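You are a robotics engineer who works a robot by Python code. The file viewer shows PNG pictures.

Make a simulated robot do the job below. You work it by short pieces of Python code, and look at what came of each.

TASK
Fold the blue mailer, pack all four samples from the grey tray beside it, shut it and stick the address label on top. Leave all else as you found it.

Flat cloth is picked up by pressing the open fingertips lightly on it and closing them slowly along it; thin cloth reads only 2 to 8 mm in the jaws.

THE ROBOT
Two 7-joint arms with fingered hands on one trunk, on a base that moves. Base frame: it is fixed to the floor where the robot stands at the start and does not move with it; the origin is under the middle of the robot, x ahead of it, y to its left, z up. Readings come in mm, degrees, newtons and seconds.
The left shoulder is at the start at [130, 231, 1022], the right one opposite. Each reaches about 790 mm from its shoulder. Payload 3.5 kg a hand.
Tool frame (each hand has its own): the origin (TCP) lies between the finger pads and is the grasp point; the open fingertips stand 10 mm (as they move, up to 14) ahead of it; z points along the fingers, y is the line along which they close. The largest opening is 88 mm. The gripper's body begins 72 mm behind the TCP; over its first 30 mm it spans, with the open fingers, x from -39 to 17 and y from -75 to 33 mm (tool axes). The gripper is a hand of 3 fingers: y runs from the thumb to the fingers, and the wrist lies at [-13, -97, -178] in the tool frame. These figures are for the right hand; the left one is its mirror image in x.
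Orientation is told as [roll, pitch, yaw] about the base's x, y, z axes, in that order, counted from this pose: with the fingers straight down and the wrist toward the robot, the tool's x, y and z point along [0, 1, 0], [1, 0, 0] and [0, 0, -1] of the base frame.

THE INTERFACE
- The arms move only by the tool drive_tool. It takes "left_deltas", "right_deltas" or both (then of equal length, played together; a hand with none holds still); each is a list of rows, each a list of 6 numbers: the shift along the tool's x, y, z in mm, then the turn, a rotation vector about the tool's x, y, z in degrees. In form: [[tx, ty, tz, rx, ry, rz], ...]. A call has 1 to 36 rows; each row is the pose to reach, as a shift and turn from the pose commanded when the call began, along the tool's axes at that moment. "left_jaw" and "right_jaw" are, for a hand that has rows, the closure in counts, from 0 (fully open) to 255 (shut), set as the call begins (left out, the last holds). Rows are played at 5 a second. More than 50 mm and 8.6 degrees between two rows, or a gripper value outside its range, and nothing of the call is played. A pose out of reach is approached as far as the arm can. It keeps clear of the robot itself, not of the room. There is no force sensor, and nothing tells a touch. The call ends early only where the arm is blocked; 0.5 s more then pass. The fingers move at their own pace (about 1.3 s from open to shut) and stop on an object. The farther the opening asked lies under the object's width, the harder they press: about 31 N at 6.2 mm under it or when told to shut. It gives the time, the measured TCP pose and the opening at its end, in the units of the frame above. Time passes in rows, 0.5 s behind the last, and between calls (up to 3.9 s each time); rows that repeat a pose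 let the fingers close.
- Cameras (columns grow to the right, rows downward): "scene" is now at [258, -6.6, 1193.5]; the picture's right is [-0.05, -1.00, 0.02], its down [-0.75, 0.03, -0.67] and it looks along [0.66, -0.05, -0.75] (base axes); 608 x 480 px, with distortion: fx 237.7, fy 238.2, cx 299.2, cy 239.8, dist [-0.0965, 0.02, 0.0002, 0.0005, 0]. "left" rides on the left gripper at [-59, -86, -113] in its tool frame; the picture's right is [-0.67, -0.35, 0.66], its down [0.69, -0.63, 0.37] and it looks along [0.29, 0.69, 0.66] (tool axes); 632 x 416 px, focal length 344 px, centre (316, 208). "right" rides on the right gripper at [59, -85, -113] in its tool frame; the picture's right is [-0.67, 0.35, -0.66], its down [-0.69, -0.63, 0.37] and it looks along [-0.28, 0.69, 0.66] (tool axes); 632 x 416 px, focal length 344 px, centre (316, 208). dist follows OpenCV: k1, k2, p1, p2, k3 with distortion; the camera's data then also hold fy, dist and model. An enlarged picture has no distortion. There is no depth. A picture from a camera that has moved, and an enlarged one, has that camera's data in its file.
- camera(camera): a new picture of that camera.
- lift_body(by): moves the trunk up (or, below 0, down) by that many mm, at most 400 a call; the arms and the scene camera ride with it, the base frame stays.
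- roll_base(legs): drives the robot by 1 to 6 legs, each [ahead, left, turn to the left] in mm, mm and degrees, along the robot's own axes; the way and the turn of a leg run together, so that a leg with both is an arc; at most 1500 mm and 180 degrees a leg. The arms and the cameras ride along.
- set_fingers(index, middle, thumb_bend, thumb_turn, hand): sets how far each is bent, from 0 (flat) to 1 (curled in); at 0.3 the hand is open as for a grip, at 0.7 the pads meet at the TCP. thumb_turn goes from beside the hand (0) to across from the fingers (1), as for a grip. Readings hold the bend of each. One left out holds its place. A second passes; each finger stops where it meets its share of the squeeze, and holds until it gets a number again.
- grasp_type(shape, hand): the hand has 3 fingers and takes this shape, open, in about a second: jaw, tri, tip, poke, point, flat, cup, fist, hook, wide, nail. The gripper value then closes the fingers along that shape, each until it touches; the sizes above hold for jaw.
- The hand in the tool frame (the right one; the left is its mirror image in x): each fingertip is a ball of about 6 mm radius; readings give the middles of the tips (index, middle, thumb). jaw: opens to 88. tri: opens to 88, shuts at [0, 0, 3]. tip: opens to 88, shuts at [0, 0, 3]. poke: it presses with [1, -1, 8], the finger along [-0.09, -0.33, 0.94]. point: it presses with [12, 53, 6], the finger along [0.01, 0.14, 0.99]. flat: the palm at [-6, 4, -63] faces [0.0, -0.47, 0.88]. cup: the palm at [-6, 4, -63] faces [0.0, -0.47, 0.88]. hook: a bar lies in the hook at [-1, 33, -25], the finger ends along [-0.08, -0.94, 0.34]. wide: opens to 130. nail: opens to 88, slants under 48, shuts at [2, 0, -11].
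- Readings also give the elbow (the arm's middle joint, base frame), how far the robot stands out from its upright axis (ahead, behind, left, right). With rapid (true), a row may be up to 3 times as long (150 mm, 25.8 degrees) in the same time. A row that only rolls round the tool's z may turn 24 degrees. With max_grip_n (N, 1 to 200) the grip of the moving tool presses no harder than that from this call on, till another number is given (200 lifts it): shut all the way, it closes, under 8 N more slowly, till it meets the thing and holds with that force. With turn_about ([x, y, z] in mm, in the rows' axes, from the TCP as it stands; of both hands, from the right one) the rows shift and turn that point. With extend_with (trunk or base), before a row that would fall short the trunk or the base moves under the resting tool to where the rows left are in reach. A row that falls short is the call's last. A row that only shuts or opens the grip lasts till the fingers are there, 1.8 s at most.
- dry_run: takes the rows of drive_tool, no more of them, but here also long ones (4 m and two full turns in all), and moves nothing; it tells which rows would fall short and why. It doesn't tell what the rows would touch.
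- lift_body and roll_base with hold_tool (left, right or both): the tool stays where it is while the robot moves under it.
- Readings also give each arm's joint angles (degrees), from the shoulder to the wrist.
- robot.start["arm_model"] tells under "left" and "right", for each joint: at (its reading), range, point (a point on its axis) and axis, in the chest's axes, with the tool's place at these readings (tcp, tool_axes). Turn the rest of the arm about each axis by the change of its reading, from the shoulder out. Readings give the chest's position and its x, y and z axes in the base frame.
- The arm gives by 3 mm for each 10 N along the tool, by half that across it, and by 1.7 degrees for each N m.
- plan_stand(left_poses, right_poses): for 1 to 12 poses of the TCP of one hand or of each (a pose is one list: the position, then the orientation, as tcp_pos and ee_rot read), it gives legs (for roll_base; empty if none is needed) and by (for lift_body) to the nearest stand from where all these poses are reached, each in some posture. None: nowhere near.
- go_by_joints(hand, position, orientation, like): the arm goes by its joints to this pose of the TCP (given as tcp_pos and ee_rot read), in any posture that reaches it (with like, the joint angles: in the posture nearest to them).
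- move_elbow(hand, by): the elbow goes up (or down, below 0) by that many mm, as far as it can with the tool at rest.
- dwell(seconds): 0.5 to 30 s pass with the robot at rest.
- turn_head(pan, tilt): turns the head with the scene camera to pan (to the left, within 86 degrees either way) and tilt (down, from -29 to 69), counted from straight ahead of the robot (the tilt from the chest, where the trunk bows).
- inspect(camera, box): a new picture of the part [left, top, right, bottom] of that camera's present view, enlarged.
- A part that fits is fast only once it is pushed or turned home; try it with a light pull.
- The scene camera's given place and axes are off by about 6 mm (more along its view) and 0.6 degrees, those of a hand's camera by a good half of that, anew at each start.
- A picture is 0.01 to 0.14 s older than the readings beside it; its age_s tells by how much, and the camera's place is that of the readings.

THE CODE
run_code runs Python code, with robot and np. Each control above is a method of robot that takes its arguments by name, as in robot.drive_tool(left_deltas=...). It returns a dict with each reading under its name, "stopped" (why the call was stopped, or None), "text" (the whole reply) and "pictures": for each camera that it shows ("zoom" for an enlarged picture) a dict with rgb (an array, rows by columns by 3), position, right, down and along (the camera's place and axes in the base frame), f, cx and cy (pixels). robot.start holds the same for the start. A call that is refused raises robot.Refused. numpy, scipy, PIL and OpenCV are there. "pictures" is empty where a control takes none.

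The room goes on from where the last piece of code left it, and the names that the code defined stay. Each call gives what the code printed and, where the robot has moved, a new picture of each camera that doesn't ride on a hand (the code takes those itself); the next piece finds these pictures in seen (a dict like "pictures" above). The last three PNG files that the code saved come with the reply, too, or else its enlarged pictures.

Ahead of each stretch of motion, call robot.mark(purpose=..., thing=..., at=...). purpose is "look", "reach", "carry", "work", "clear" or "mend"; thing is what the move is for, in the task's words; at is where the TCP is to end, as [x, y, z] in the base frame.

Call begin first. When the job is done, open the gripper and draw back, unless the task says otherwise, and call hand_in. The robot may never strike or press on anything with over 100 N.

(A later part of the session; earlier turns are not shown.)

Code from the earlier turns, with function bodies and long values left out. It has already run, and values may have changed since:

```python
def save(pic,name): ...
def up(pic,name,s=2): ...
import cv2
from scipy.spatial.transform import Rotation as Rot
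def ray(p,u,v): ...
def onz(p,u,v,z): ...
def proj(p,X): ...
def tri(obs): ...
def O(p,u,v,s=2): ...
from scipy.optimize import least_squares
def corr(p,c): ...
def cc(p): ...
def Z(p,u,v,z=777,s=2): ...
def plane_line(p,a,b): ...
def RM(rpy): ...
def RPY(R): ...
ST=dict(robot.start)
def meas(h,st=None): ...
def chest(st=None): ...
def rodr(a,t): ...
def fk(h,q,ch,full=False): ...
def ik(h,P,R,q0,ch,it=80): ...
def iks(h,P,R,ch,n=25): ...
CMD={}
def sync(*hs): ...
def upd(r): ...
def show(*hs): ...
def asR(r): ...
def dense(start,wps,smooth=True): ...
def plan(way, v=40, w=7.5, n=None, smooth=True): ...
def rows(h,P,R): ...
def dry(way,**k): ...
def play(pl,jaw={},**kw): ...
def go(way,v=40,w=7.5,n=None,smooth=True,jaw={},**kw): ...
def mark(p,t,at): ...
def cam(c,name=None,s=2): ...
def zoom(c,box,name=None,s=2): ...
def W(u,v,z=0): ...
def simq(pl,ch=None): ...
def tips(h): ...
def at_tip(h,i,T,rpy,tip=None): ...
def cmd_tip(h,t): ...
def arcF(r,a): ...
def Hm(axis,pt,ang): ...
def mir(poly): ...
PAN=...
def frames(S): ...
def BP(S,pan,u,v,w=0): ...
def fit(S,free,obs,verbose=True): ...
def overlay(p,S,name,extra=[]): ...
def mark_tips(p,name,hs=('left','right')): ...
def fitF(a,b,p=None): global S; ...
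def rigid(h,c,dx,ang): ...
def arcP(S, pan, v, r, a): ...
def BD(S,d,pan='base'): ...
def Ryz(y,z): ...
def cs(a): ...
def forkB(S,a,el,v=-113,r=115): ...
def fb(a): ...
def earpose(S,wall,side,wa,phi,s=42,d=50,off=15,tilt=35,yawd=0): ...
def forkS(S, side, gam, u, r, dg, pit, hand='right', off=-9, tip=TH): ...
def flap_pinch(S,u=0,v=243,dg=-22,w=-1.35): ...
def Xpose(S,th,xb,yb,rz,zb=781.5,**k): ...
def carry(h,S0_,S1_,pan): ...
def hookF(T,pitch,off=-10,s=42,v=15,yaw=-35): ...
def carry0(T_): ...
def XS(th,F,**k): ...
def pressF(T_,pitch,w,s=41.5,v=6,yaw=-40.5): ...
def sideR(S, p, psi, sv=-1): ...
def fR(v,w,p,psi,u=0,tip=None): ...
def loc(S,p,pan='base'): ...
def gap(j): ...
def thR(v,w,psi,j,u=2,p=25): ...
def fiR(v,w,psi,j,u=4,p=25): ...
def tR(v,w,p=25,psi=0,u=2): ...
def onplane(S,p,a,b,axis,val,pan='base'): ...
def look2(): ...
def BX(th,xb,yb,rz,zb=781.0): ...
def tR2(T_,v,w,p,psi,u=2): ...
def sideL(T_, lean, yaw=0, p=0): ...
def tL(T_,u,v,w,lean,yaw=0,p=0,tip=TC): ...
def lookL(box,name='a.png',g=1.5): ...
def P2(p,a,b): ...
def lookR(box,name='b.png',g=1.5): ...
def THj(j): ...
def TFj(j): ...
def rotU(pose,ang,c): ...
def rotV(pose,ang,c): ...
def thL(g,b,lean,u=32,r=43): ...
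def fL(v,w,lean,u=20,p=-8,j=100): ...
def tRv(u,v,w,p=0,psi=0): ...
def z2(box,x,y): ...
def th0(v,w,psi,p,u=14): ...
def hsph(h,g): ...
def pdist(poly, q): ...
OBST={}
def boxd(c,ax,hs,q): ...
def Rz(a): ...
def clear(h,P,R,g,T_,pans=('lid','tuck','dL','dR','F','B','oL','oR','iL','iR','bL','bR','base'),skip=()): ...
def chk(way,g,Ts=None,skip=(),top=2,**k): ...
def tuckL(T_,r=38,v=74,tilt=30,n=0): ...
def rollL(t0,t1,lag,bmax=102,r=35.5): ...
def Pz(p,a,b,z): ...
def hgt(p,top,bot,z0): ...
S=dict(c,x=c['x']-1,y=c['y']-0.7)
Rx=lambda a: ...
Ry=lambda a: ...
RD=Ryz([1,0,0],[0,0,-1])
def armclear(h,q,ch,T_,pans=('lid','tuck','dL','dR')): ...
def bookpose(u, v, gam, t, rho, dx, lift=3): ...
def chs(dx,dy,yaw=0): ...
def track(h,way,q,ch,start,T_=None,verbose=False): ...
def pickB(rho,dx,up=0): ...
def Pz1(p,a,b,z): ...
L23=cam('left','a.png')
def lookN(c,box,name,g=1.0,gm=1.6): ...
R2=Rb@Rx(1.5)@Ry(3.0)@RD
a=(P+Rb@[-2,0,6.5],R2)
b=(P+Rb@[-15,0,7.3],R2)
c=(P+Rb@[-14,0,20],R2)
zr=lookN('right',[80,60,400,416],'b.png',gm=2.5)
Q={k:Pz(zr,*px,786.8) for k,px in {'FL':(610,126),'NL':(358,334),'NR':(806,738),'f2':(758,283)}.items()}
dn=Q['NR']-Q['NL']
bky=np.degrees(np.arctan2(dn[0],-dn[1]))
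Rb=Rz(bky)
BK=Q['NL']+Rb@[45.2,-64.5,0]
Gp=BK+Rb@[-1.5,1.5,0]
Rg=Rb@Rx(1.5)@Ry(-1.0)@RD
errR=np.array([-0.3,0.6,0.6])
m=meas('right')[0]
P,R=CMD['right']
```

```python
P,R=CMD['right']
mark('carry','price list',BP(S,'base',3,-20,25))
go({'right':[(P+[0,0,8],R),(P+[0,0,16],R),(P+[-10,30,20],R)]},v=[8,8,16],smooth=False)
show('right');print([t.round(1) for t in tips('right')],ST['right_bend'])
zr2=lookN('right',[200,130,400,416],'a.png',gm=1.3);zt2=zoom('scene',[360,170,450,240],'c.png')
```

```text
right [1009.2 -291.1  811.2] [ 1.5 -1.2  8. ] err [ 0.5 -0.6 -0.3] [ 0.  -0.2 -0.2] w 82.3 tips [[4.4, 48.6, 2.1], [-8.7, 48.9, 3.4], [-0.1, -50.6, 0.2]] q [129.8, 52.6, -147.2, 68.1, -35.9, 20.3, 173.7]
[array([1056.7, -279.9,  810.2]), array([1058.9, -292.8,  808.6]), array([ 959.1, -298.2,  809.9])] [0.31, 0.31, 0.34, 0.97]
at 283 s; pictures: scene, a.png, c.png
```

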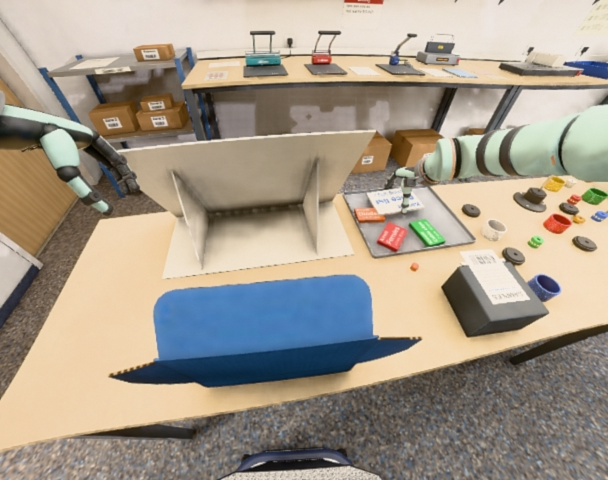

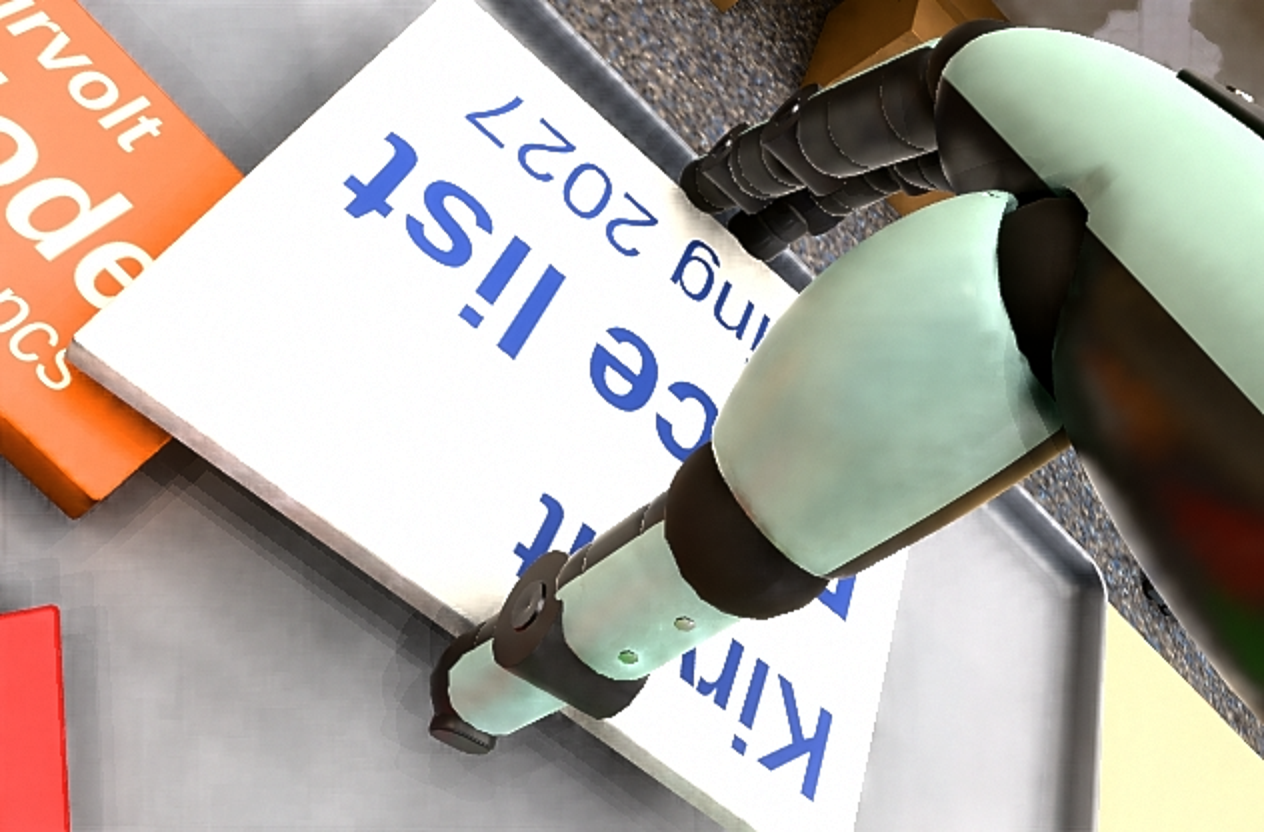

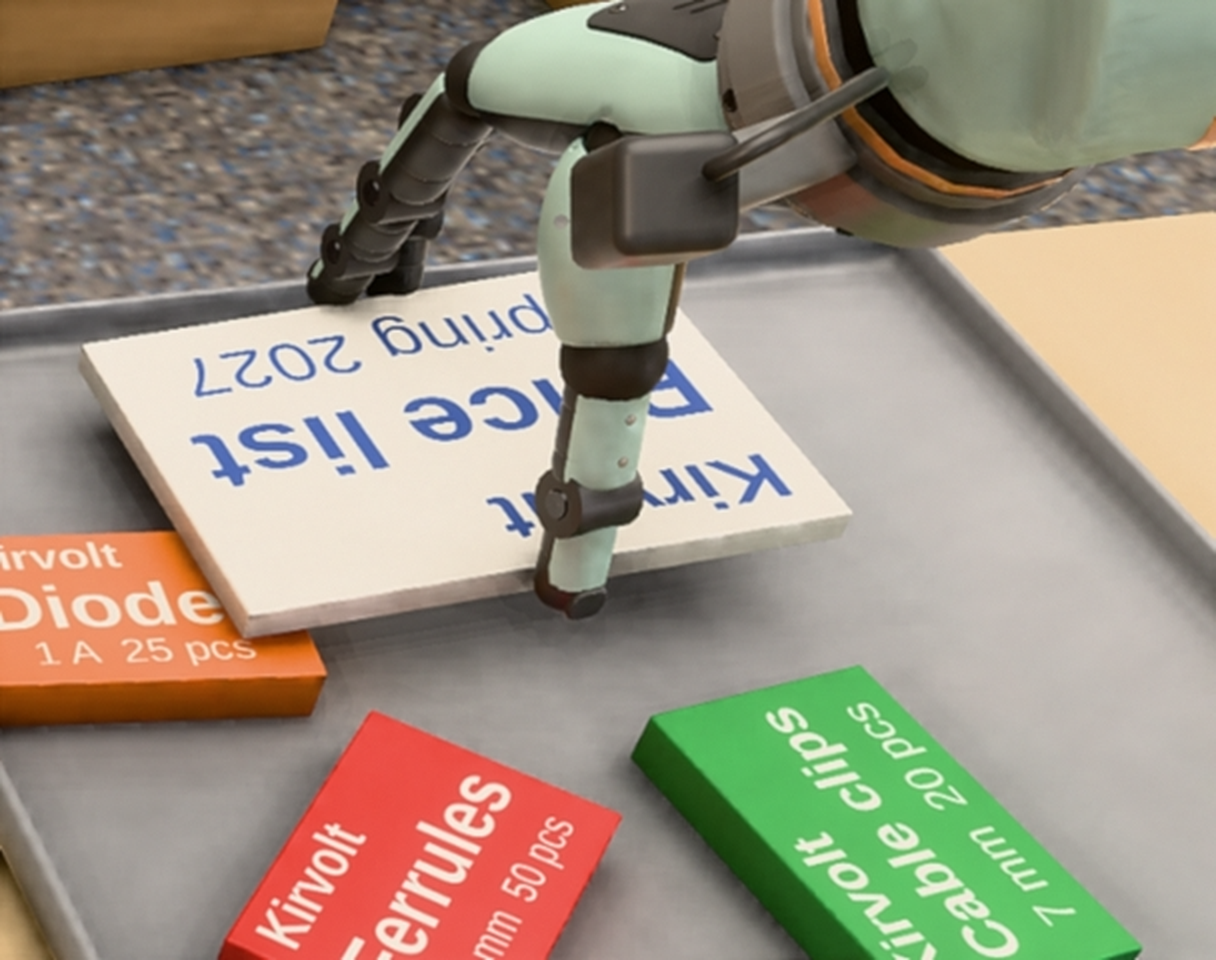

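```python
zr3=lookN('right',[200,130,400,416],'a.png',gm=1.3)
d=np.abs(zr3['rgb'].astype(float)-zr2['rgb'].astype(float)).mean();print('diff',d)
g1=cv2.cvtColor(zr2['rgb'],cv2.COLOR_RGB2GRAY).astype(np.float32)[50:180,150:320];g2=cv2.cvtColor(zr3['rgb'],cv2.COLOR_RGB2GRAY).astype(np.float32)[50:180,150:320];print(cv2.phaseCorrelate(g1,g2))
zs=zoom('scene',[100,210,430,470],'c.png')
Lq=cam('left','b.png')
```

```text
diff 0.8803021543330087
((-0.0009890470971498644, 0.5083101525380158), 1.0012913815769149)
at 283 s; pictures: a.png, c.png, b.png
```

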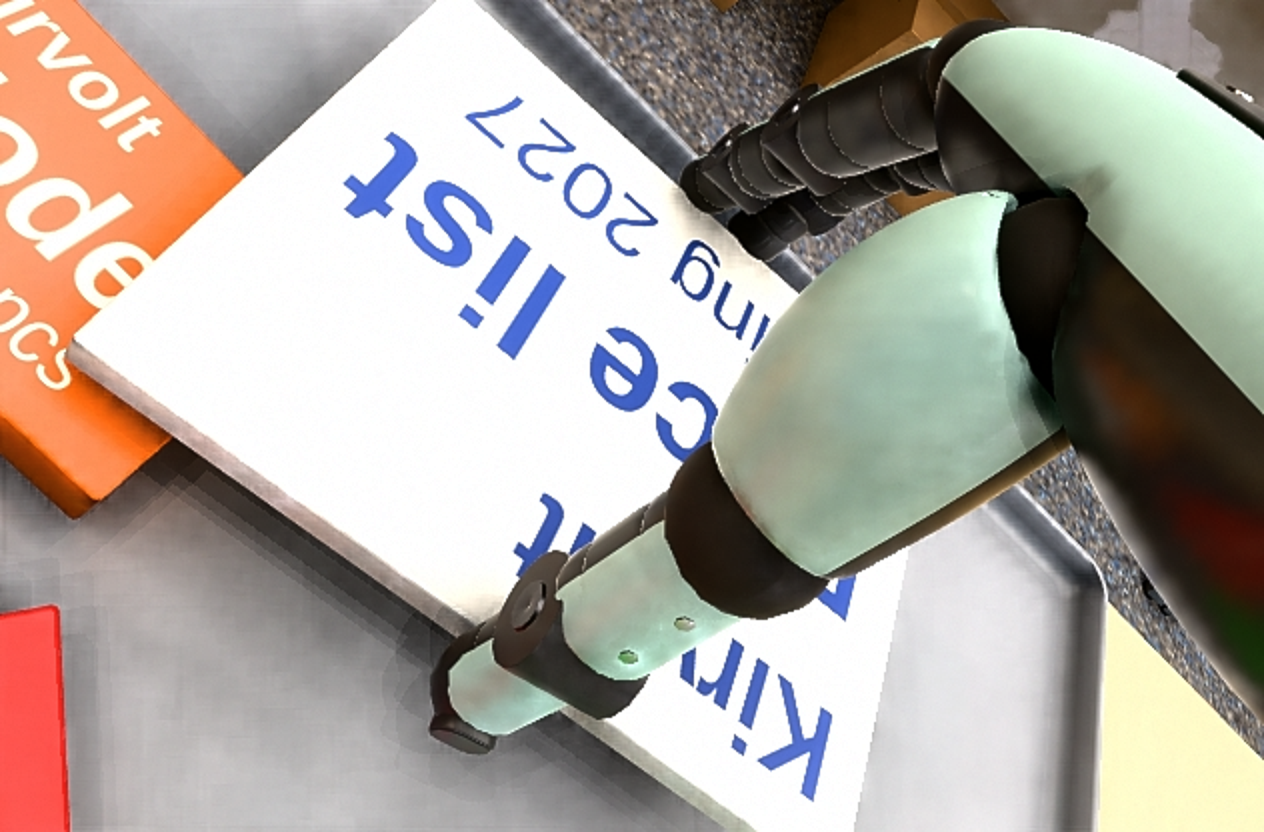

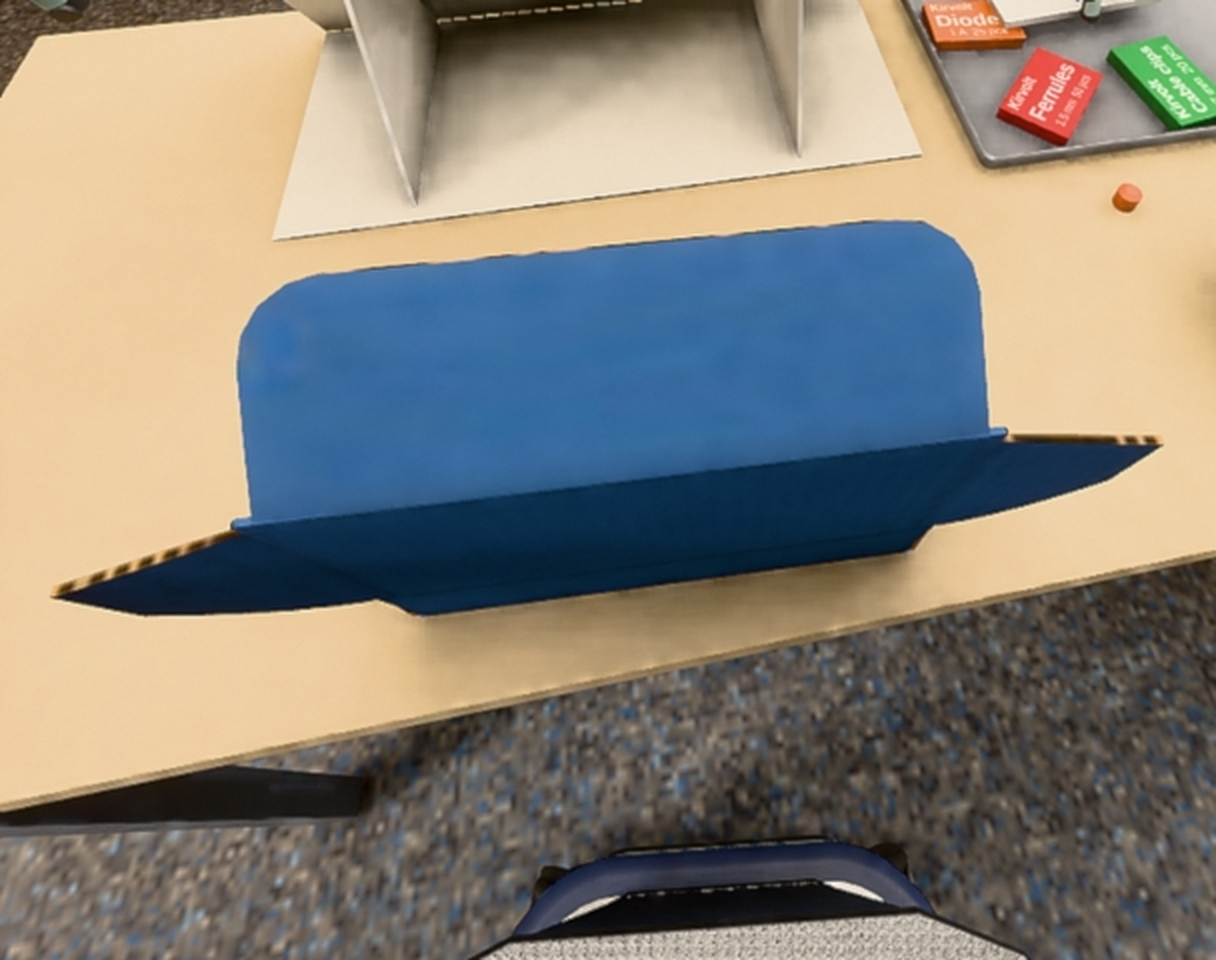

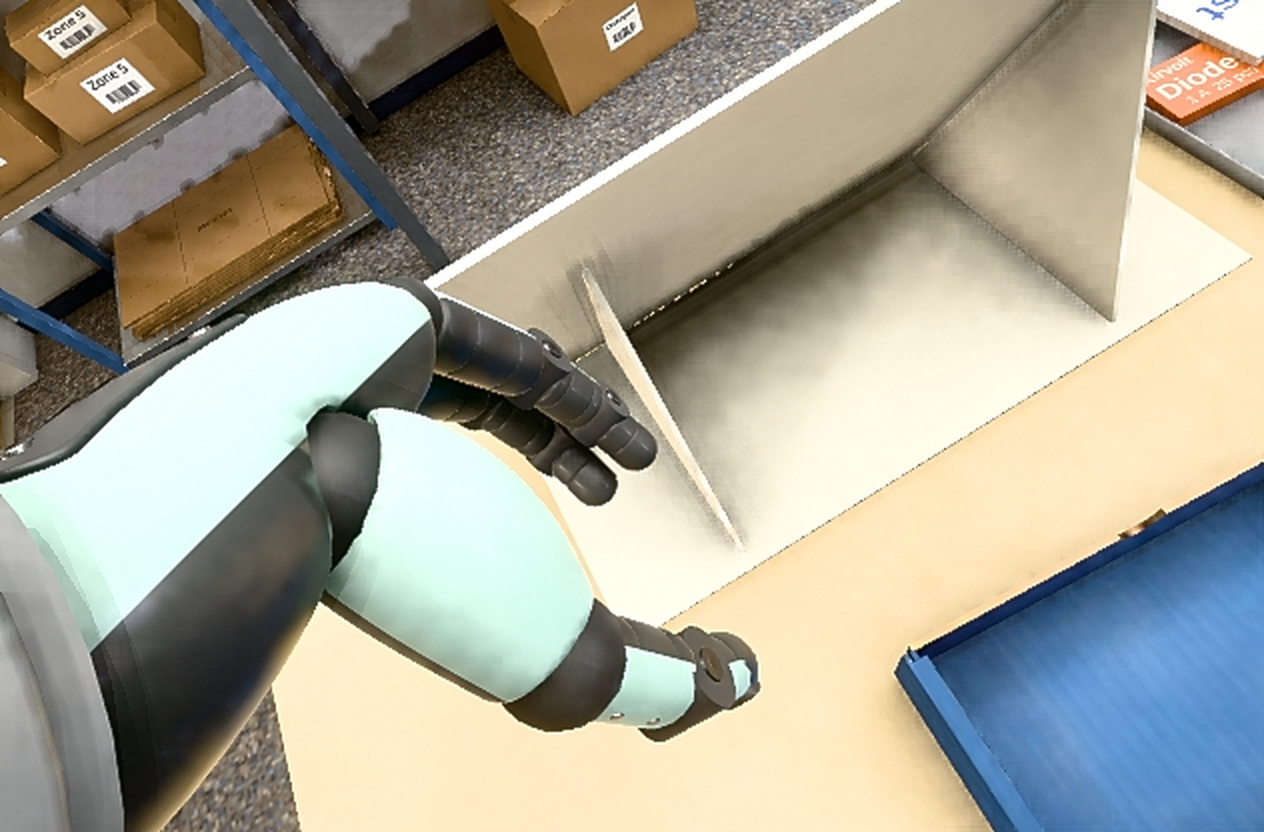

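```python
obsS=[(('lid',-266.3,103.2,-2.7),zs,231,527),(('lid',-266.3,-103.2,-2.7),zs,1006,433),(('base',-68,115.2,-2.7),zs,420,615),(('base',-68,-115.2,-2.7),zs,912,550),(('dL',-238.3,161.6,-1.3),zs,53,595),(('dR',-238.3,-161.6,-1.3),zs,1162,442),(('tuck',-328,75,-2.7),zs,330,273),(('tuck',-328,-75,-2.7),zs,880,220)]
obsL=[(('oL',68,183,-2.7),Lq,896,672),(('F',134.8,111,-1.3),Lq,911,650),(('oL',68,183,-2.7),L23,803,343),(('oL',68,115.2,-2.7),L23,808,392),(('F',134.8,-111,-1.3),L23,1178,130),(('lid',-266.3,103.2,-2.7),L23,1103,440),(('F',125,0,-1.3),Lq,1143,528),(('F',125,0,-1.3),L23,990,248)]
c1=fit(S,['x','y','rz','B','lid','tuck','dL','dR'],obsS);c2=fit(S,['x','y','rz','F','lid'],obsL);c=fit(S,['x','y','rz','B','F','lid','tuck','dL','dR'],obsS+obsL)
S=dict(c)
P,R=meas('right')
# price list in the tool frame
for k,px in {'NL':(74,339),'far':(600,108),'near':(400,562),'r':(885,690)}.items():
    o,d=ray(cc(zr3),(px[0]+.5)/2-.5,(px[1]+.5)/2-.5);o=(o-P)@R;d=d@R;print(k,(o+d*(5.5-o[2])/d[2]).round(1))
```

```text
{'x': 668.2, 'y': 21.5, 'z': 780.6, 'rz': 4.5, 'ry': 0.0, 'rx': 0.0, 'F': 88.1, 'B': 75.5, 'FeL': 90.0, 'FeR': 90.0, 'lid': 16.7, 'dR': 0.1, 'BeR': 90.0, 'BeL': 90.0, 'dL': -3.0, 'oR': 90.0, 'bR': 90.0, 'iR': 90.0, 'oL': 90.0, 'iL': 90.0, 'bL': 90.0, 'tuck': 48.3} res [3. 2. 2. 4. 0. 3. 3. 9.]
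{'x': 663.7, 'y': 18.8, 'z': 780.6, 'rz': 3.4, 'ry': 0.0, 'rx': 0.0, 'F': 87.1, 'B': 84.0, 'FeL': 90.0, 'FeR': 90.0, 'lid': 5.5, 'dR': -1.5, 'BeR': 90.0, 'BeL': 90.0, 'dL': -5.7, 'oR': 90.0, 'bR': 90.0, 'iR': 90.0, 'oL': 90.0, 'iL': 90.0, 'bL': 90.0, 'tuck': 51.0} res [12.  3.  1.  7.  4.  0.  8.  2.]
{'x': 666.9, 'y': 20.1, 'z': 780.6, 'rz': 4.0, 'ry': 0.0, 'rx': 0.0, 'F': 89.7, 'B': 78.1, 'FeL': 90.0, 'FeR': 90.0, 'lid': 13.2, 'dR': 1.2, 'BeR': 90.0, 'BeL': 90.0, 'dL': -5.0, 'oR': 90.0, 'bR': 90.0, 'iR': 90.0, 'oL': 90.0, 'iL': 90.0, 'bL': 90.0, 'tuck': 47.3} res [ 4.  6.  1.  5.  1.  0.  5. 16. 11.  3.  6.  7.  8.  5. 10.  5.]
NL [ 62.9 -47.6   5.5]
far [29.9 42.9  5.5]
near [ 15.8 -44.7   5.5]
r [-74.5  -9.7   5.5]
at 283 s; pictures: none, as the robot has not moved
```

```python
obsB=[(('B',-136.3,111,-2.7),zs,385,601),(('B',-136.3,-111,-2.7),zs,932,527),(('oL',-68,183,-2.7),L23,940,583)]
c=fit(dict(S,B=85,lid=3),['x','y','rz','F','lid','tuck','dL','dR'],obsS+obsL+obsB)
c1=fit(dict(S,B=85,lid=3),['x','y','z','rz','B','lid','tuck','dL','dR'],obsS+obsB[:2])
overlay(zs,c,'c.png');overlay(L23,c,'a.png');overlay(Lq,c,'b.png')
```

```text
{'x': 667.7, 'y': 20.3, 'z': 780.6, 'rz': 4.0, 'ry': 0.0, 'rx': 0.0, 'F': 90.4, 'B': 85.0, 'FeL': 90.0, 'FeR': 90.0, 'lid': 2.2, 'dR': -0.9, 'BeR': 90.0, 'BeL': 90.0, 'dL': -6.7, 'oR': 90.0, 'bR': 90.0, 'iR': 90.0, 'oL': 90.0, 'iL': 90.0, 'bL': 90.0, 'tuck': 52.5} res [ 2.  6.  0.  4.  0.  1.  7. 15. 12.  3.  7.  7.  8.  5. 11.  5. 11.  6.
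 33.]
{'x': 668.4, 'y': 21.5, 'z': 779.1, 'rz': 4.5, 'ry': 0.0, 'rx': 0.0, 'F': 89.7, 'B': 85.3, 'FeL': 90.0, 'FeR': 90.0, 'lid': 1.5, 'dR': -2.3, 'BeR': 90.0, 'BeL': 90.0, 'dL': -5.6, 'oR': 90.0, 'bR': 90.0, 'iR': 90.0, 'oL': 90.0, 'iL': 90.0, 'bL': 90.0, 'tuck': 53.9} res [ 3.  2.  1.  5.  1.  3.  4.  9. 11.  1.]
at 283 s; pictures: c.png, a.png, b.png
```

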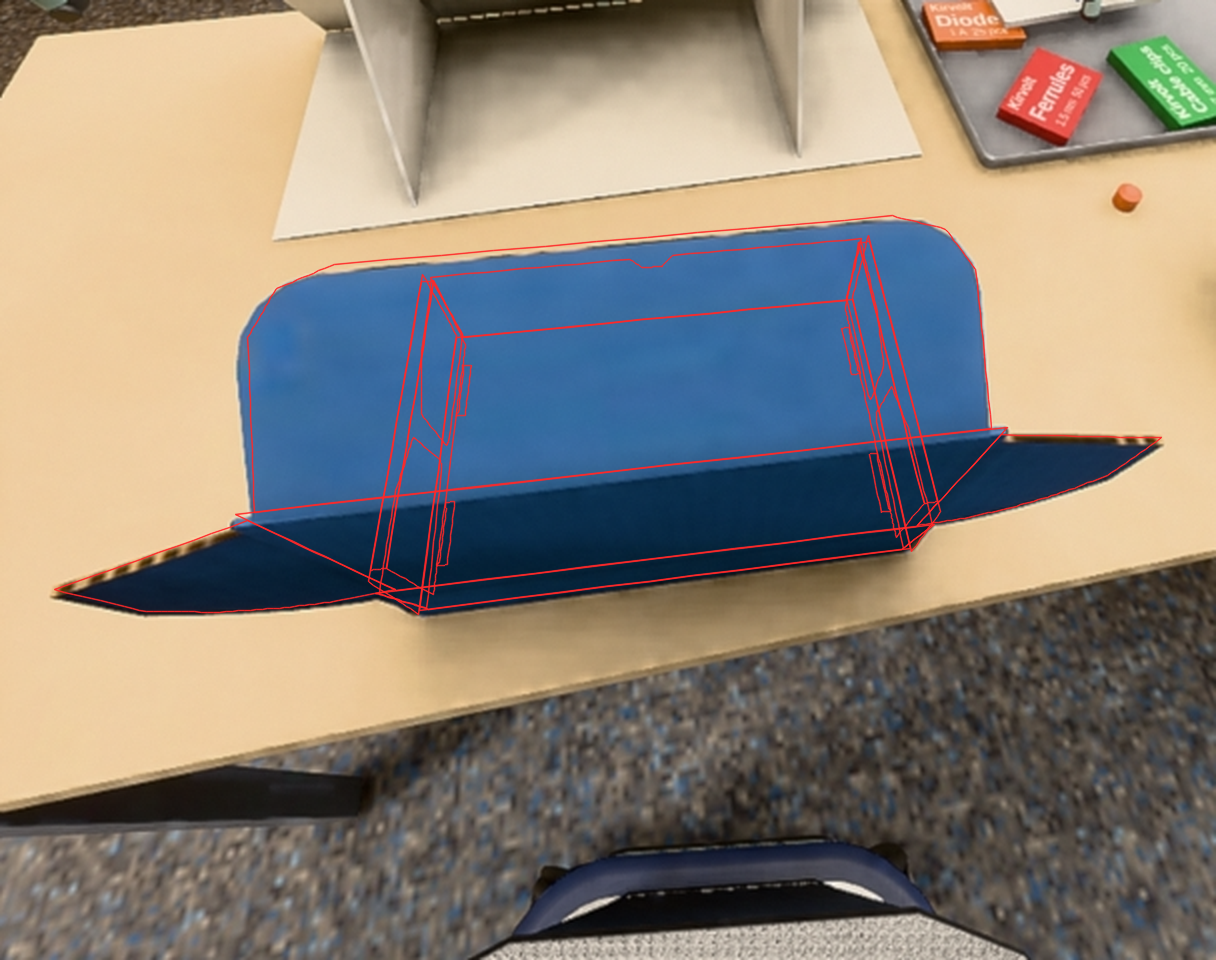

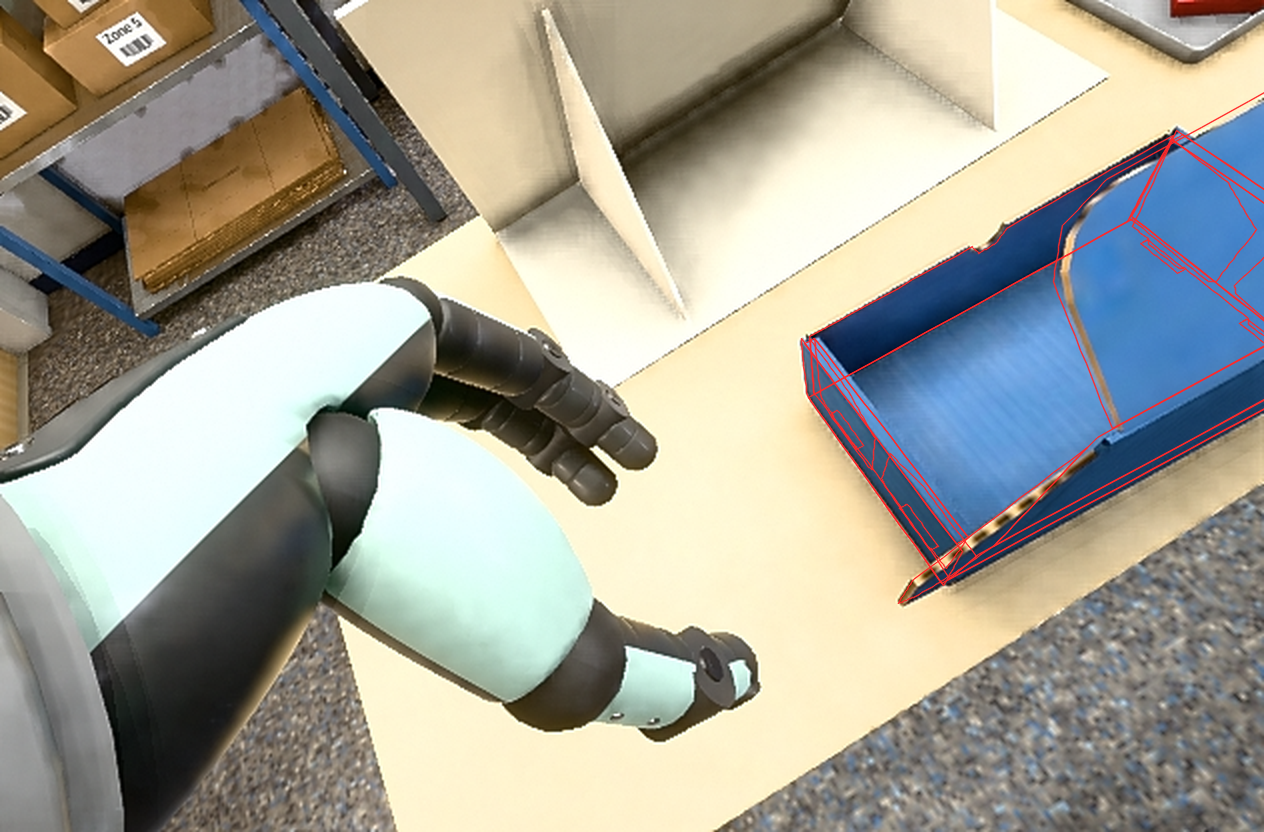

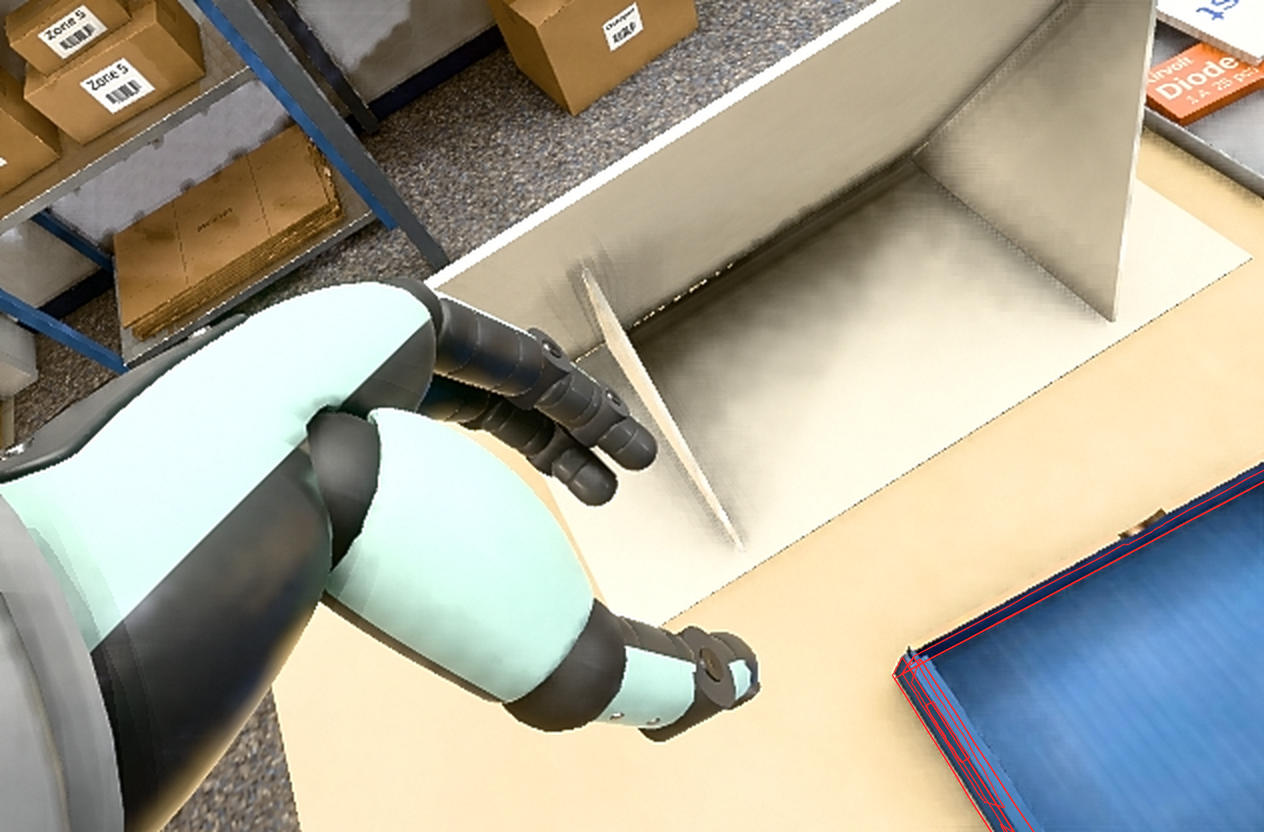

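```python
S=dict(c,x=667.3,F=89,lid=2)
BKT=np.array([[a*64.5-2,b*45.2-0.5,z] for a in(1,0,-1) for b in(1,0,-1) for z in(5.5,11)])
def loadclear(P,R,pts,T_):
    W=P+pts@R.T;Fm=frames(T_);out=[]
    for k in ('lid','tuck','dR','F','B','iR','iL','bR','oR','base'):
        Mi=np.linalg.inv(Fm[k]);q=W@Mi[:3,:3].T+Mi[:3,3];out.append((round(float(pdist(PAN[k][3],q).min())),k))
    for k,(c_,ax,hs) in OBST.items(): out.append((round(float(boxd(c_,ax,hs,W).min())),k))
    return sorted(out)[0]
def full(h,way,g,pts=None,T_=None,skip=(),**k):
    T_=T_ or S;Ps,Rs=plan({h:way},**k)[h];q=np.array(ST[h+'_joint angles']);ch=chest()
    for i,(p,r) in enumerate(zip(Ps,Rs)):
        q,e=ik(h,p,r,q,ch);print(i,p.round(0),[c_ for c_ in clear(h,p,r,g,T_,skip=skip) if c_[1]!='table'][:2],loadclear(p,r,pts,T_) if pts is not None else '',armclear(h,q,ch,T_),round(e,1),q.round(0) if i%4==0 or i==len(Ps)-1 else '')
def hp(yaw,t,rho=0): return Rz(yaw)@Ry(t)@Rx(rho)@RD
best=[]
for gam in (168,172,176,180):
  for t in (10,14,18,22):
    for u in np.arange(-6,12,1.):
      R=hp(S['rz']+gam,t);low=(BKT@R.T)[:,2].min();P=BP(S,'base',u,-18,0);P[2]=780.6+1.5-low
      cl=[c_ for c_ in clear('right',P,R,102,S) if c_[1] not in('table','base')][0];lc=loadclear(P+[0,0,15],R,BKT,S);best.append((min(cl[0],lc[0]),gam,t,u,cl,lc))
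for t in (10,14,18,22): print(sorted([b for b in best if b[2]==t],key=lambda b:-b[0])[:3])
```

```text
[(5, 168, 10, np.float64(1.0), (5, 'B', 'pipI'), (6, 'F')), (5, 168, 10, np.float64(2.0), (6, 'B', 'pipI'), (5, 'F')), (5, 172, 10, np.float64(2.0), (5, 'B', 'pipI'), (9, 'F'))]
[(5, 172, 14, np.float64(3.0), (5, 'B', 'pipI'), (8, 'F')), (5, 172, 14, np.float64(4.0), (5, 'F', 'th2'), (7, 'F')), (5, 176, 14, np.float64(3.0), (5, 'B', 'pipI'), (12, 'F'))]
[(6, 172, 18, np.float64(5.0), (6, 'B', 'pipI'), (6, 'F')), (6, 176, 18, np.float64(5.0), (6, 'B', 'pipI'), (10, 'F')), (6, 180, 18, np.float64(4.0), (6, 'B', 'pipI'), (16, 'F'))]
[(7, 176, 22, np.float64(6.0), (7, 'B', 'pipI'), (10, 'F')), (7, 180, 22, np.float64(6.0), (7, 'B', 'pipM'), (14, 'F')), (6, 172, 22, np.float64(6.0), (6, 'B', 'pipI'), (6, 'F'))]
at 283 s; pictures: none, as the robot has not moved
```

```python
Rf=hp(S['rz']+174,12);low=(BKT@Rf.T)[:,2].min();Pf=BP(S,'base',3,-18,0);Pf[2]=780.6+1.5-low
P,R=CMD['right']
way=[(P+[-25,-5,45],hp(22,0,3)),(np.array([880,-265,895.]),hp(75,3,2)),(np.array([765,-165,905.]),hp(130,7)),(Pf+[22,-35,98],hp(168,12)),(Pf+[6,0,78],Rf)]
full('right',way+[(Pf,Rf)],102,BKT,v=[20,32,32,28,16,14],w=8)
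dry({'right':way+[(Pf,Rf)]},v=[20,32,32,28,16,14],w=8)
```

```text
0 [1000. -294.  832.] [(92, 'stand', 'cam2'), (158, 'disp', 'cam2')] (90, 'stand') (141, 'dR', 8) 0.1 [ 129.   57. -141.   67.  -38.   27.  163.]
1 [ 990. -295.  849.] [(106, 'stand', 'cam2'), (159, 'disp', 'cam2')] (88, 'stand') (146, 'dR', 8) 0.0 
2 [ 979. -295.  860.] [(117, 'stand', 'cam'), (157, 'disp', 'cam')] (84, 'stand') (150, 'dR', 8) 0.0 
3 [ 966. -294.  868.] [(116, 'stand', 'pipI'), (153, 'disp', 'cam')] (79, 'stand') (154, 'dR', 8) 0.0 
4 [ 951. -290.  876.] [(105, 'stand', 'pipI'), (147, 'disp', 'th2')] (73, 'stand') (157, 'dR', 8) 0.0 [ 128.   68. -126.   70.  -41.   49.  125.]
5 [ 935. -286.  882.] [(94, 'stand', 'pipI'), (138, 'disp', 'th2')] (68, 'stand') (159, 'dR', 8) 0.0 
6 [ 918. -280.  887.] [(82, 'stand', 'pipI'), (130, 'disp', 'th')] (63, 'stand') (161, 'dR', 8) 0.0 
7 [ 901. -274.  891.] [(71, 'stand', 'pipI'), (121, 'disp', 'th')] (64, 'stand') (163, 'dR', 8) 0.0 
8 [ 884. -267.  894.] [(60, 'stand', 'pipI'), (113, 'disp', 'th')] (68, 'disp') (164, 'dR', 8) 0.0 [ 129.   72. -121.   76.  -45.   70.   94.]
9 [ 868. -259.  897.] [(52, 'stand', 'pipI'), (106, 'disp', 'th')] (60, 'disp') (157, 'stand', 6) 0.0 
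10 [ 851. -249.  899.] [(44, 'stand', 'pipM'), (100, 'disp', 'th')] (55, 'disp') (145, 'stand', 6) 0.0 
11 [ 834. -236.  901.] [(47, 'stand', 'pipM'), (95, 'disp', 'th')] (40, 'stand') (130, 'stand', 6) 0.0 
12 [ 817. -221.  902.] [(62, 'stand', 'pipM'), (93, 'gusR', 'pipM')] (21, 'stand') (112, 'stand', 6) 0.0 [ 133.   72. -119.   88.  -51.   81.   73.]
13 [ 800. -205.  904.] [(69, 'stand', 'b2'), (84, 'oR', 'tipI')] (38, 'stand') (93, 'stand', 6) 0.0 
14 [ 784. -187.  905.] [(64, 'stand', 'fl'), (66, 'oR', 'tipM')] (43, 'stand') (75, 'stand', 6) 0.0 
15 [ 768. -169.  905.] [(52, 'bR', 'tipM'), (52, 'oR', 'tipM')] (39, 'stand') (59, 'stand', 6) 0.0 
16 [ 754. -149.  905.] [(42, 'bR', 'tipM'), (43, 'oR', 'tipM')] (47, 'bR') (49, 'stand', 6) 0.0 [ 137.   65. -115.   99.  -55.   86.   59.]
17 [ 738. -124.  904.] [(38, 'bR', 'tipM'), (39, 'iR', 'tipM')] (37, 'bR') (50, 'stand', 6) 0.0 
18 [724. -96. 904.] [(38, 'bR', 'tipI'), (39, 'iR', 'tipI')] (38, 'bR') (59, 'stand', 6) 0.0 
19 [711. -68. 903.] [(42, 'tuck', 'b1'), (47, 'bR', 'tipI')] (36, 'bR') (68, 'stand', 6) 0.0 
20 [699. -45. 901.] [(33, 'tuck', 'b1'), (38, 'lid', 'pipI')] (31, 'bR') (76, 'stand', 6) 0.0 [ 139.   48. -108.  102.  -57.   86.   53.]
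21 [691. -26. 899.] [(28, 'tuck', 'b1'), (30, 'lid', 'pipI')] (31, 'bR') (78, 'tuck', 5) 0.0 
22 [684.  -9. 893.] [(23, 'lid', 'pipI'), (29, 'tuck', 'b1')] (33, 'bR') (70, 'tuck', 5) 0.0 
23 [679.   2. 884.] [(18, 'lid', 'pipI'), (30, 'tuck', 'b2')] (33, 'F') (63, 'tuck', 5) 0.0 
24 [676.   3. 874.] [(15, 'lid', 'pipI'), (25, 'B', 'dipI')] (24, 'F') (56, 'tuck', 5) 0.2 [ 138.   38. -105.  100.  -59.   85.   47.]
25 [675.   3. 863.] [(13, 'lid', 'pipI'), (18, 'B', 'dipI')] (15, 'F') (49, 'tuck', 5) 0.0 
26 [673.   3. 850.] [(10, 'F', 'th'), (11, 'lid', 'pipI')] (9, 'F') (42, 'tuck', 4) 0.0 
27 [672.   3. 836.] [(7, 'F', 'th'), (9, 'lid', 'pipI')] (9, 'F') (35, 'tuck', 4) 0.0 
28 [672.   3. 820.] [(5, 'F', 'th2'), (8, 'B', 'pipI')] (10, 'F') (28, 'tuck', 4) 0.0 [ 133.   35. -107.  102.  -61.   77.   51.]
29 [672.   3. 802.] [(2, 'base', 'tipI'), (5, 'F', 'th2')] (2, 'base') (24, 'tuck', 4) 0.0 [ 131.   34. -108.  102.  -61.   75.   51.]
30 rows: every row is in reach
right fingertips at the last pose, as now bent (base frame): [[623.0, -1.0, 790.0], [624.0, 13.0, 789.0], [720.0, 1.0, 811.0]]
at 283 s; pictures: scene
```

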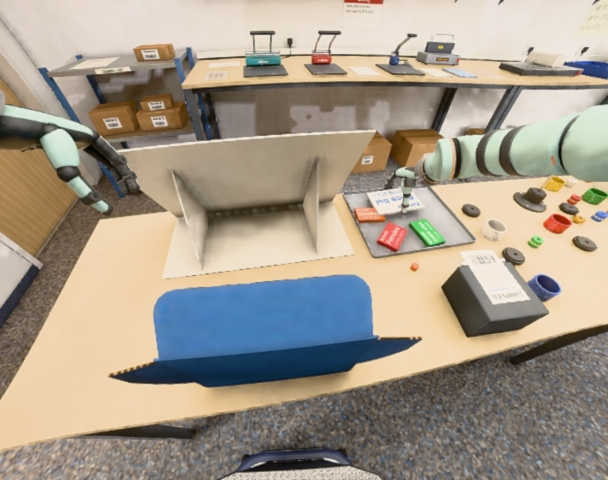

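```python
mark('carry','price list',Pf)
go({'right':way},v=[20,32,32,28,16],w=8)
show('right')
R30=cam('right');overlay(R30,S,'b.png');L30=cam('left');overlay(L30,S,'a.png')
```

```text
right [677.4   0.9 878.2] [ -0.1  12.  177.8] err [-0.1 -1.9 -2. ] [ 0.1 -0.  -0.2] w 0.1 tips [[4.7, 1.9, 3.4], [-8.8, 1.8, 2.9], [0.3, -6.7, 3.4]] q [137.9, 38.2, -104.5, 100.8, -58.8, 85.7, 47.2]
at 289 s; pictures: scene, b.png, a.png
```

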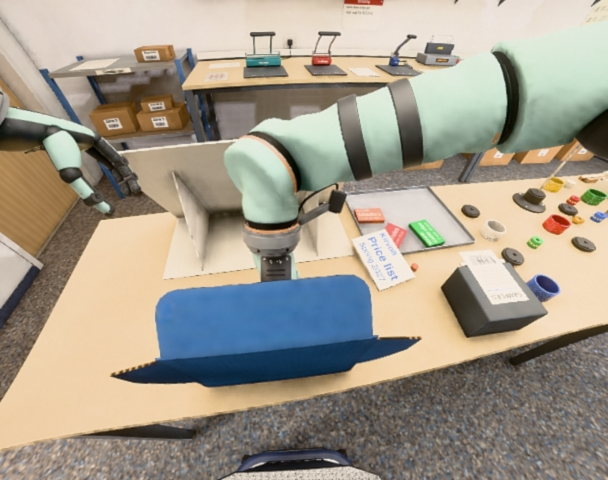

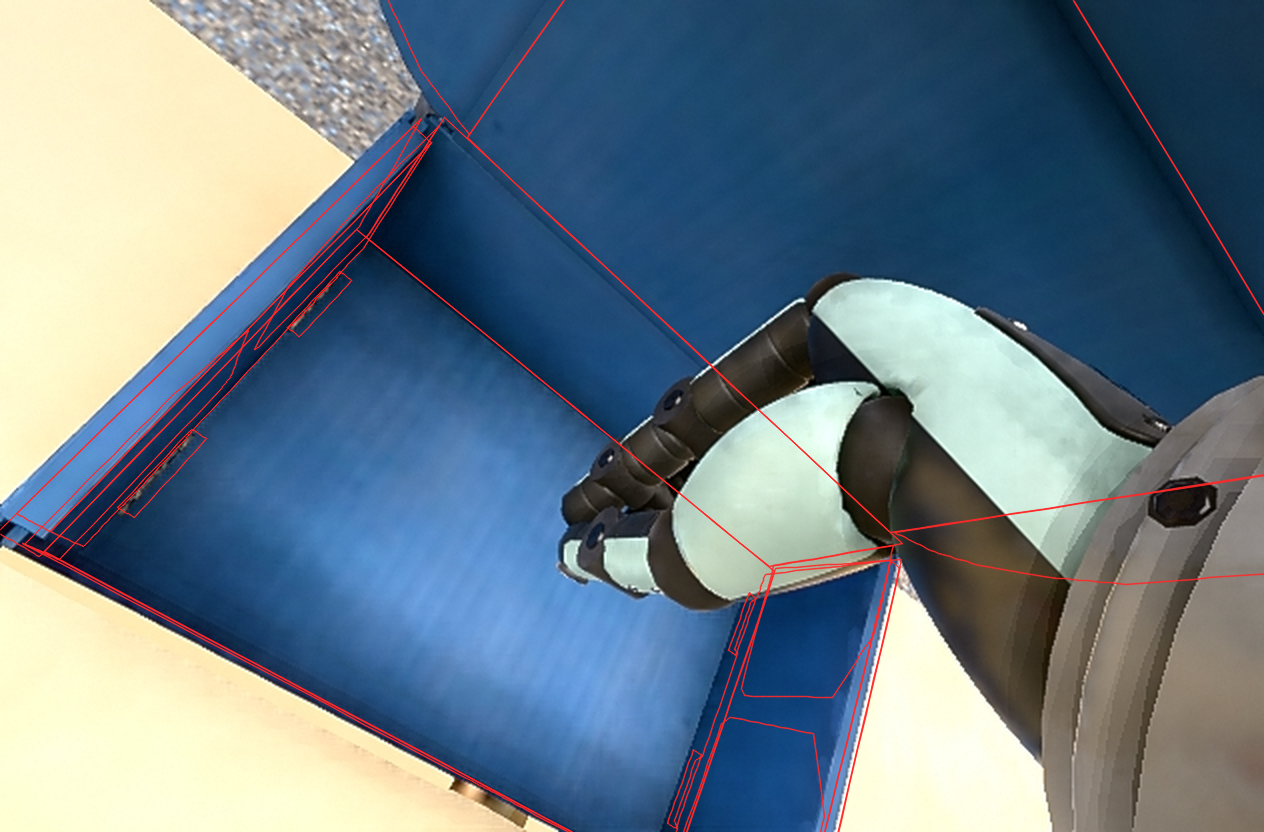

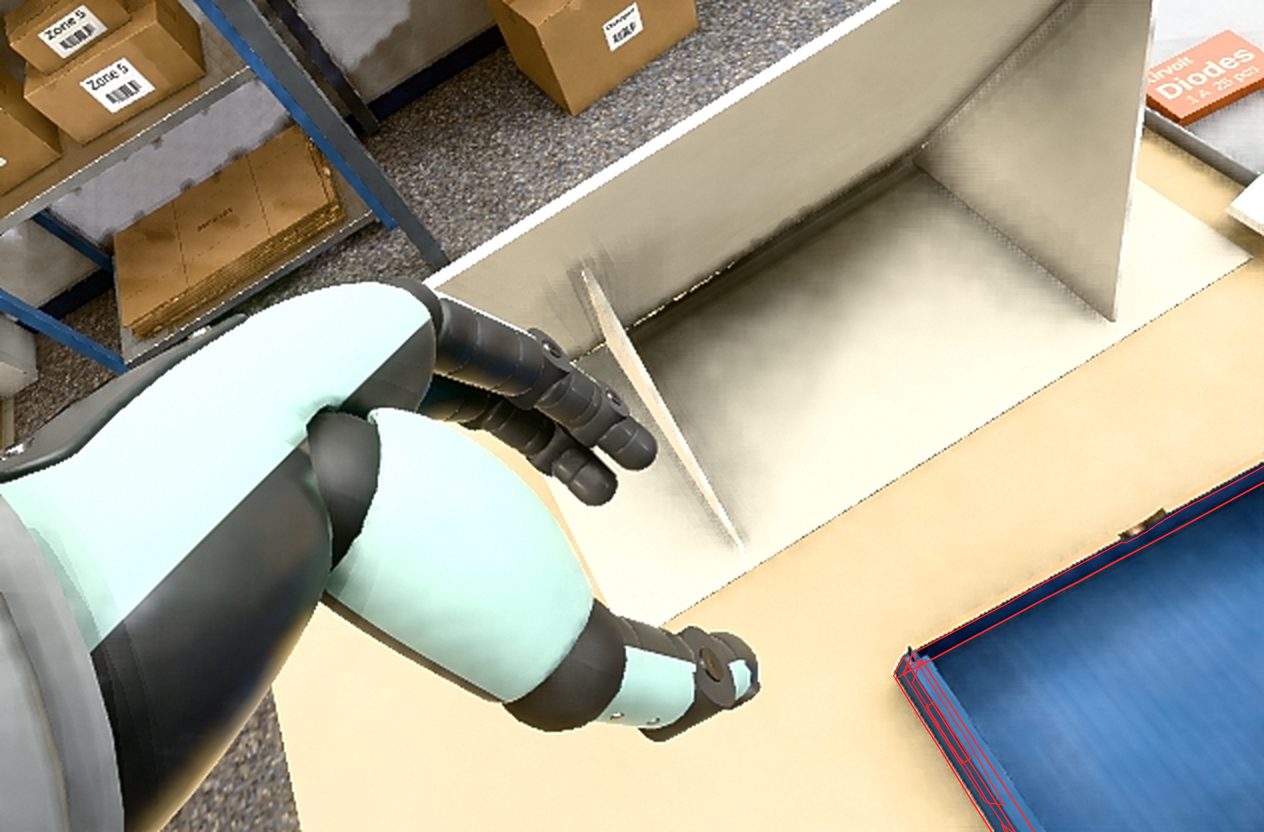

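```python
zt=zoom('scene',[335,195,465,298],'c.png')
```

```text
at 289 s; pictures: c.png
```

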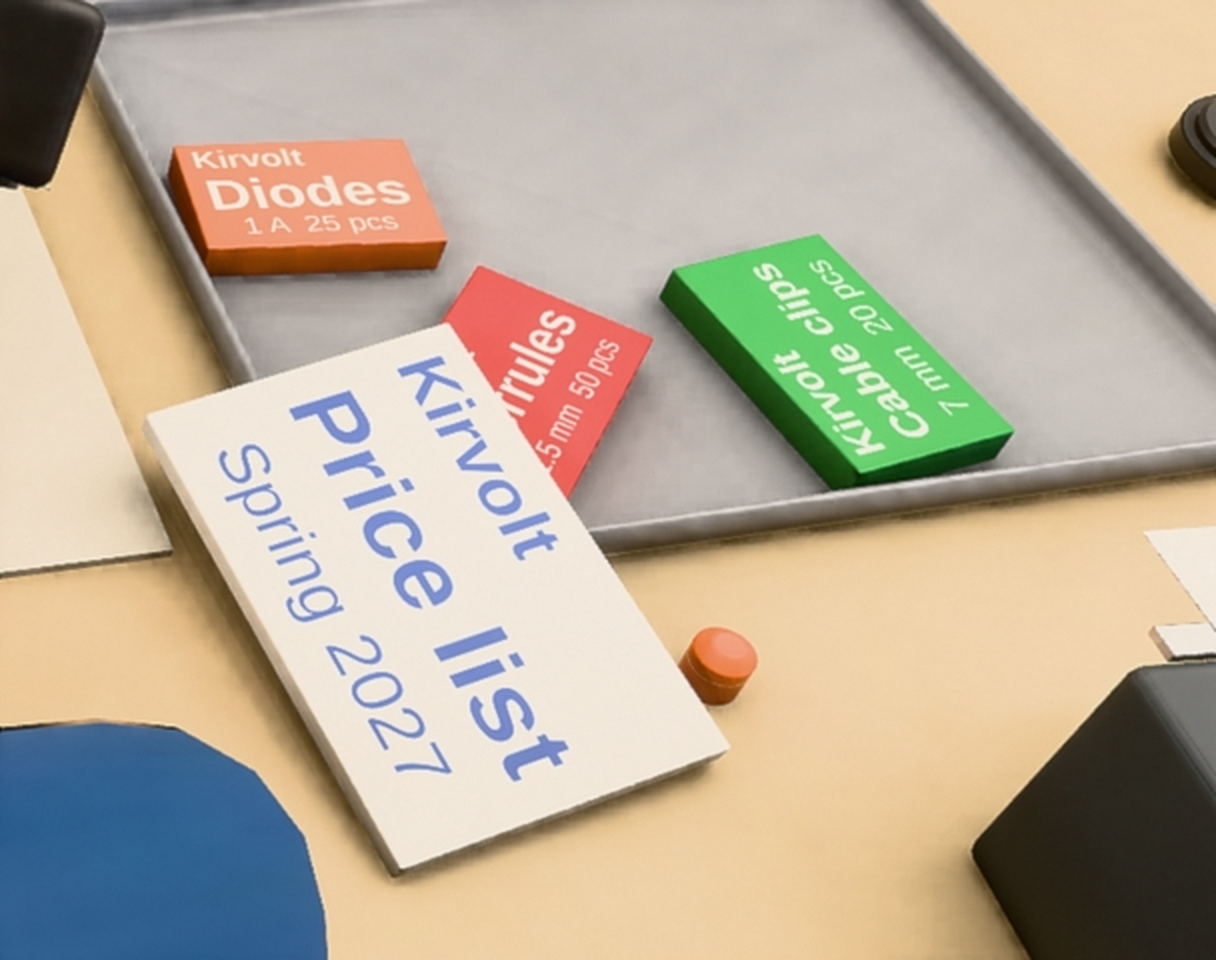

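```python
def fitbox(obs,dims,x0,fix={}):
    names=['x','y','z','rx','ry','rz']
    def pose(x):
        d=dict(zip([n for n in names if n not in fix],x));d.update(fix)
        return np.array([d['x'],d['y'],d['z']]),Rot.from_euler('xyz',[d['rx'],d['ry'],d['rz']],degrees=True).as_matrix()
    def rs(x):
        C,Q=pose(x);return np.concatenate([proj(cc(p),C+Q@(np.array(s)*np.array(dims)/2))[0]*2+.5-[a,b] for s,p,a,b in obs])
    so=least_squares(rs,[v for n,v in zip(names,x0) if n not in fix],loss='soft_l1',f_scale=2);C,Q=pose(so.x)
    print(C.round(1),Rot.from_matrix(Q).as_euler('xyz',degrees=True).round(1),np.hypot(*so.fun.reshape(-1,2).T).round(0));return C,Q
ob=[((1,1,1),zt,148,416),((1,-1,1),zt,448,322),((-1,-1,1),zt,729,748),((-1,1,1),zt,401,869),((-1,1,-1),zt,396,878),((1,1,-1),zt,145,430),((1,1,1),L30,1230,206)]
C,Q=fitbox(ob,(129,90.4,5.6),[820,-210,795,0,-10,18])
for s in [(1,1,-1),(1,-1,-1),(-1,-1,-1),(-1,1,-1),(0,1,-1),(0,-1,-1)]: print(s,(C+Q@(np.array(s)*[64.5,45.2,2.8])).round(1))
print('cap',Pz(zt,723,655,791).round(1),Pz(zt,718,703,778).round(1),'rim outer foot',Pz(zt,620,555,778).round(1),Pz(zt,800,525,778).round(1),'plate',Pz(zt,172,552,780).round(1))
```

```text
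[ 830.7 -210.6  788.6] [ -2.5 -10.6  18.4] [1. 1. 1. 2. 1. 3. 7.]
(1, 1, -1) [ 877.5 -147.6  795.9]
(1, -1, -1) [ 905.3 -233.5  799.7]
(-1, -1, -1) [ 785.  -273.5  775.9]
(-1, 1, -1) [ 757.2 -187.6  772. ]
(0, 1, -1) [ 817.3 -167.6  784. ]
(0, -1, -1) [ 845.2 -253.5  787.8]
cap [ 804.2 -276.   791. ] [ 799.  -277.9  778. ] rim outer foot [ 845.4 -269.7  778. ] [ 854.  -321.1  778. ] plate [ 848.3 -152.2  780. ]
at 289 s; pictures: none, as the robot has not moved
```

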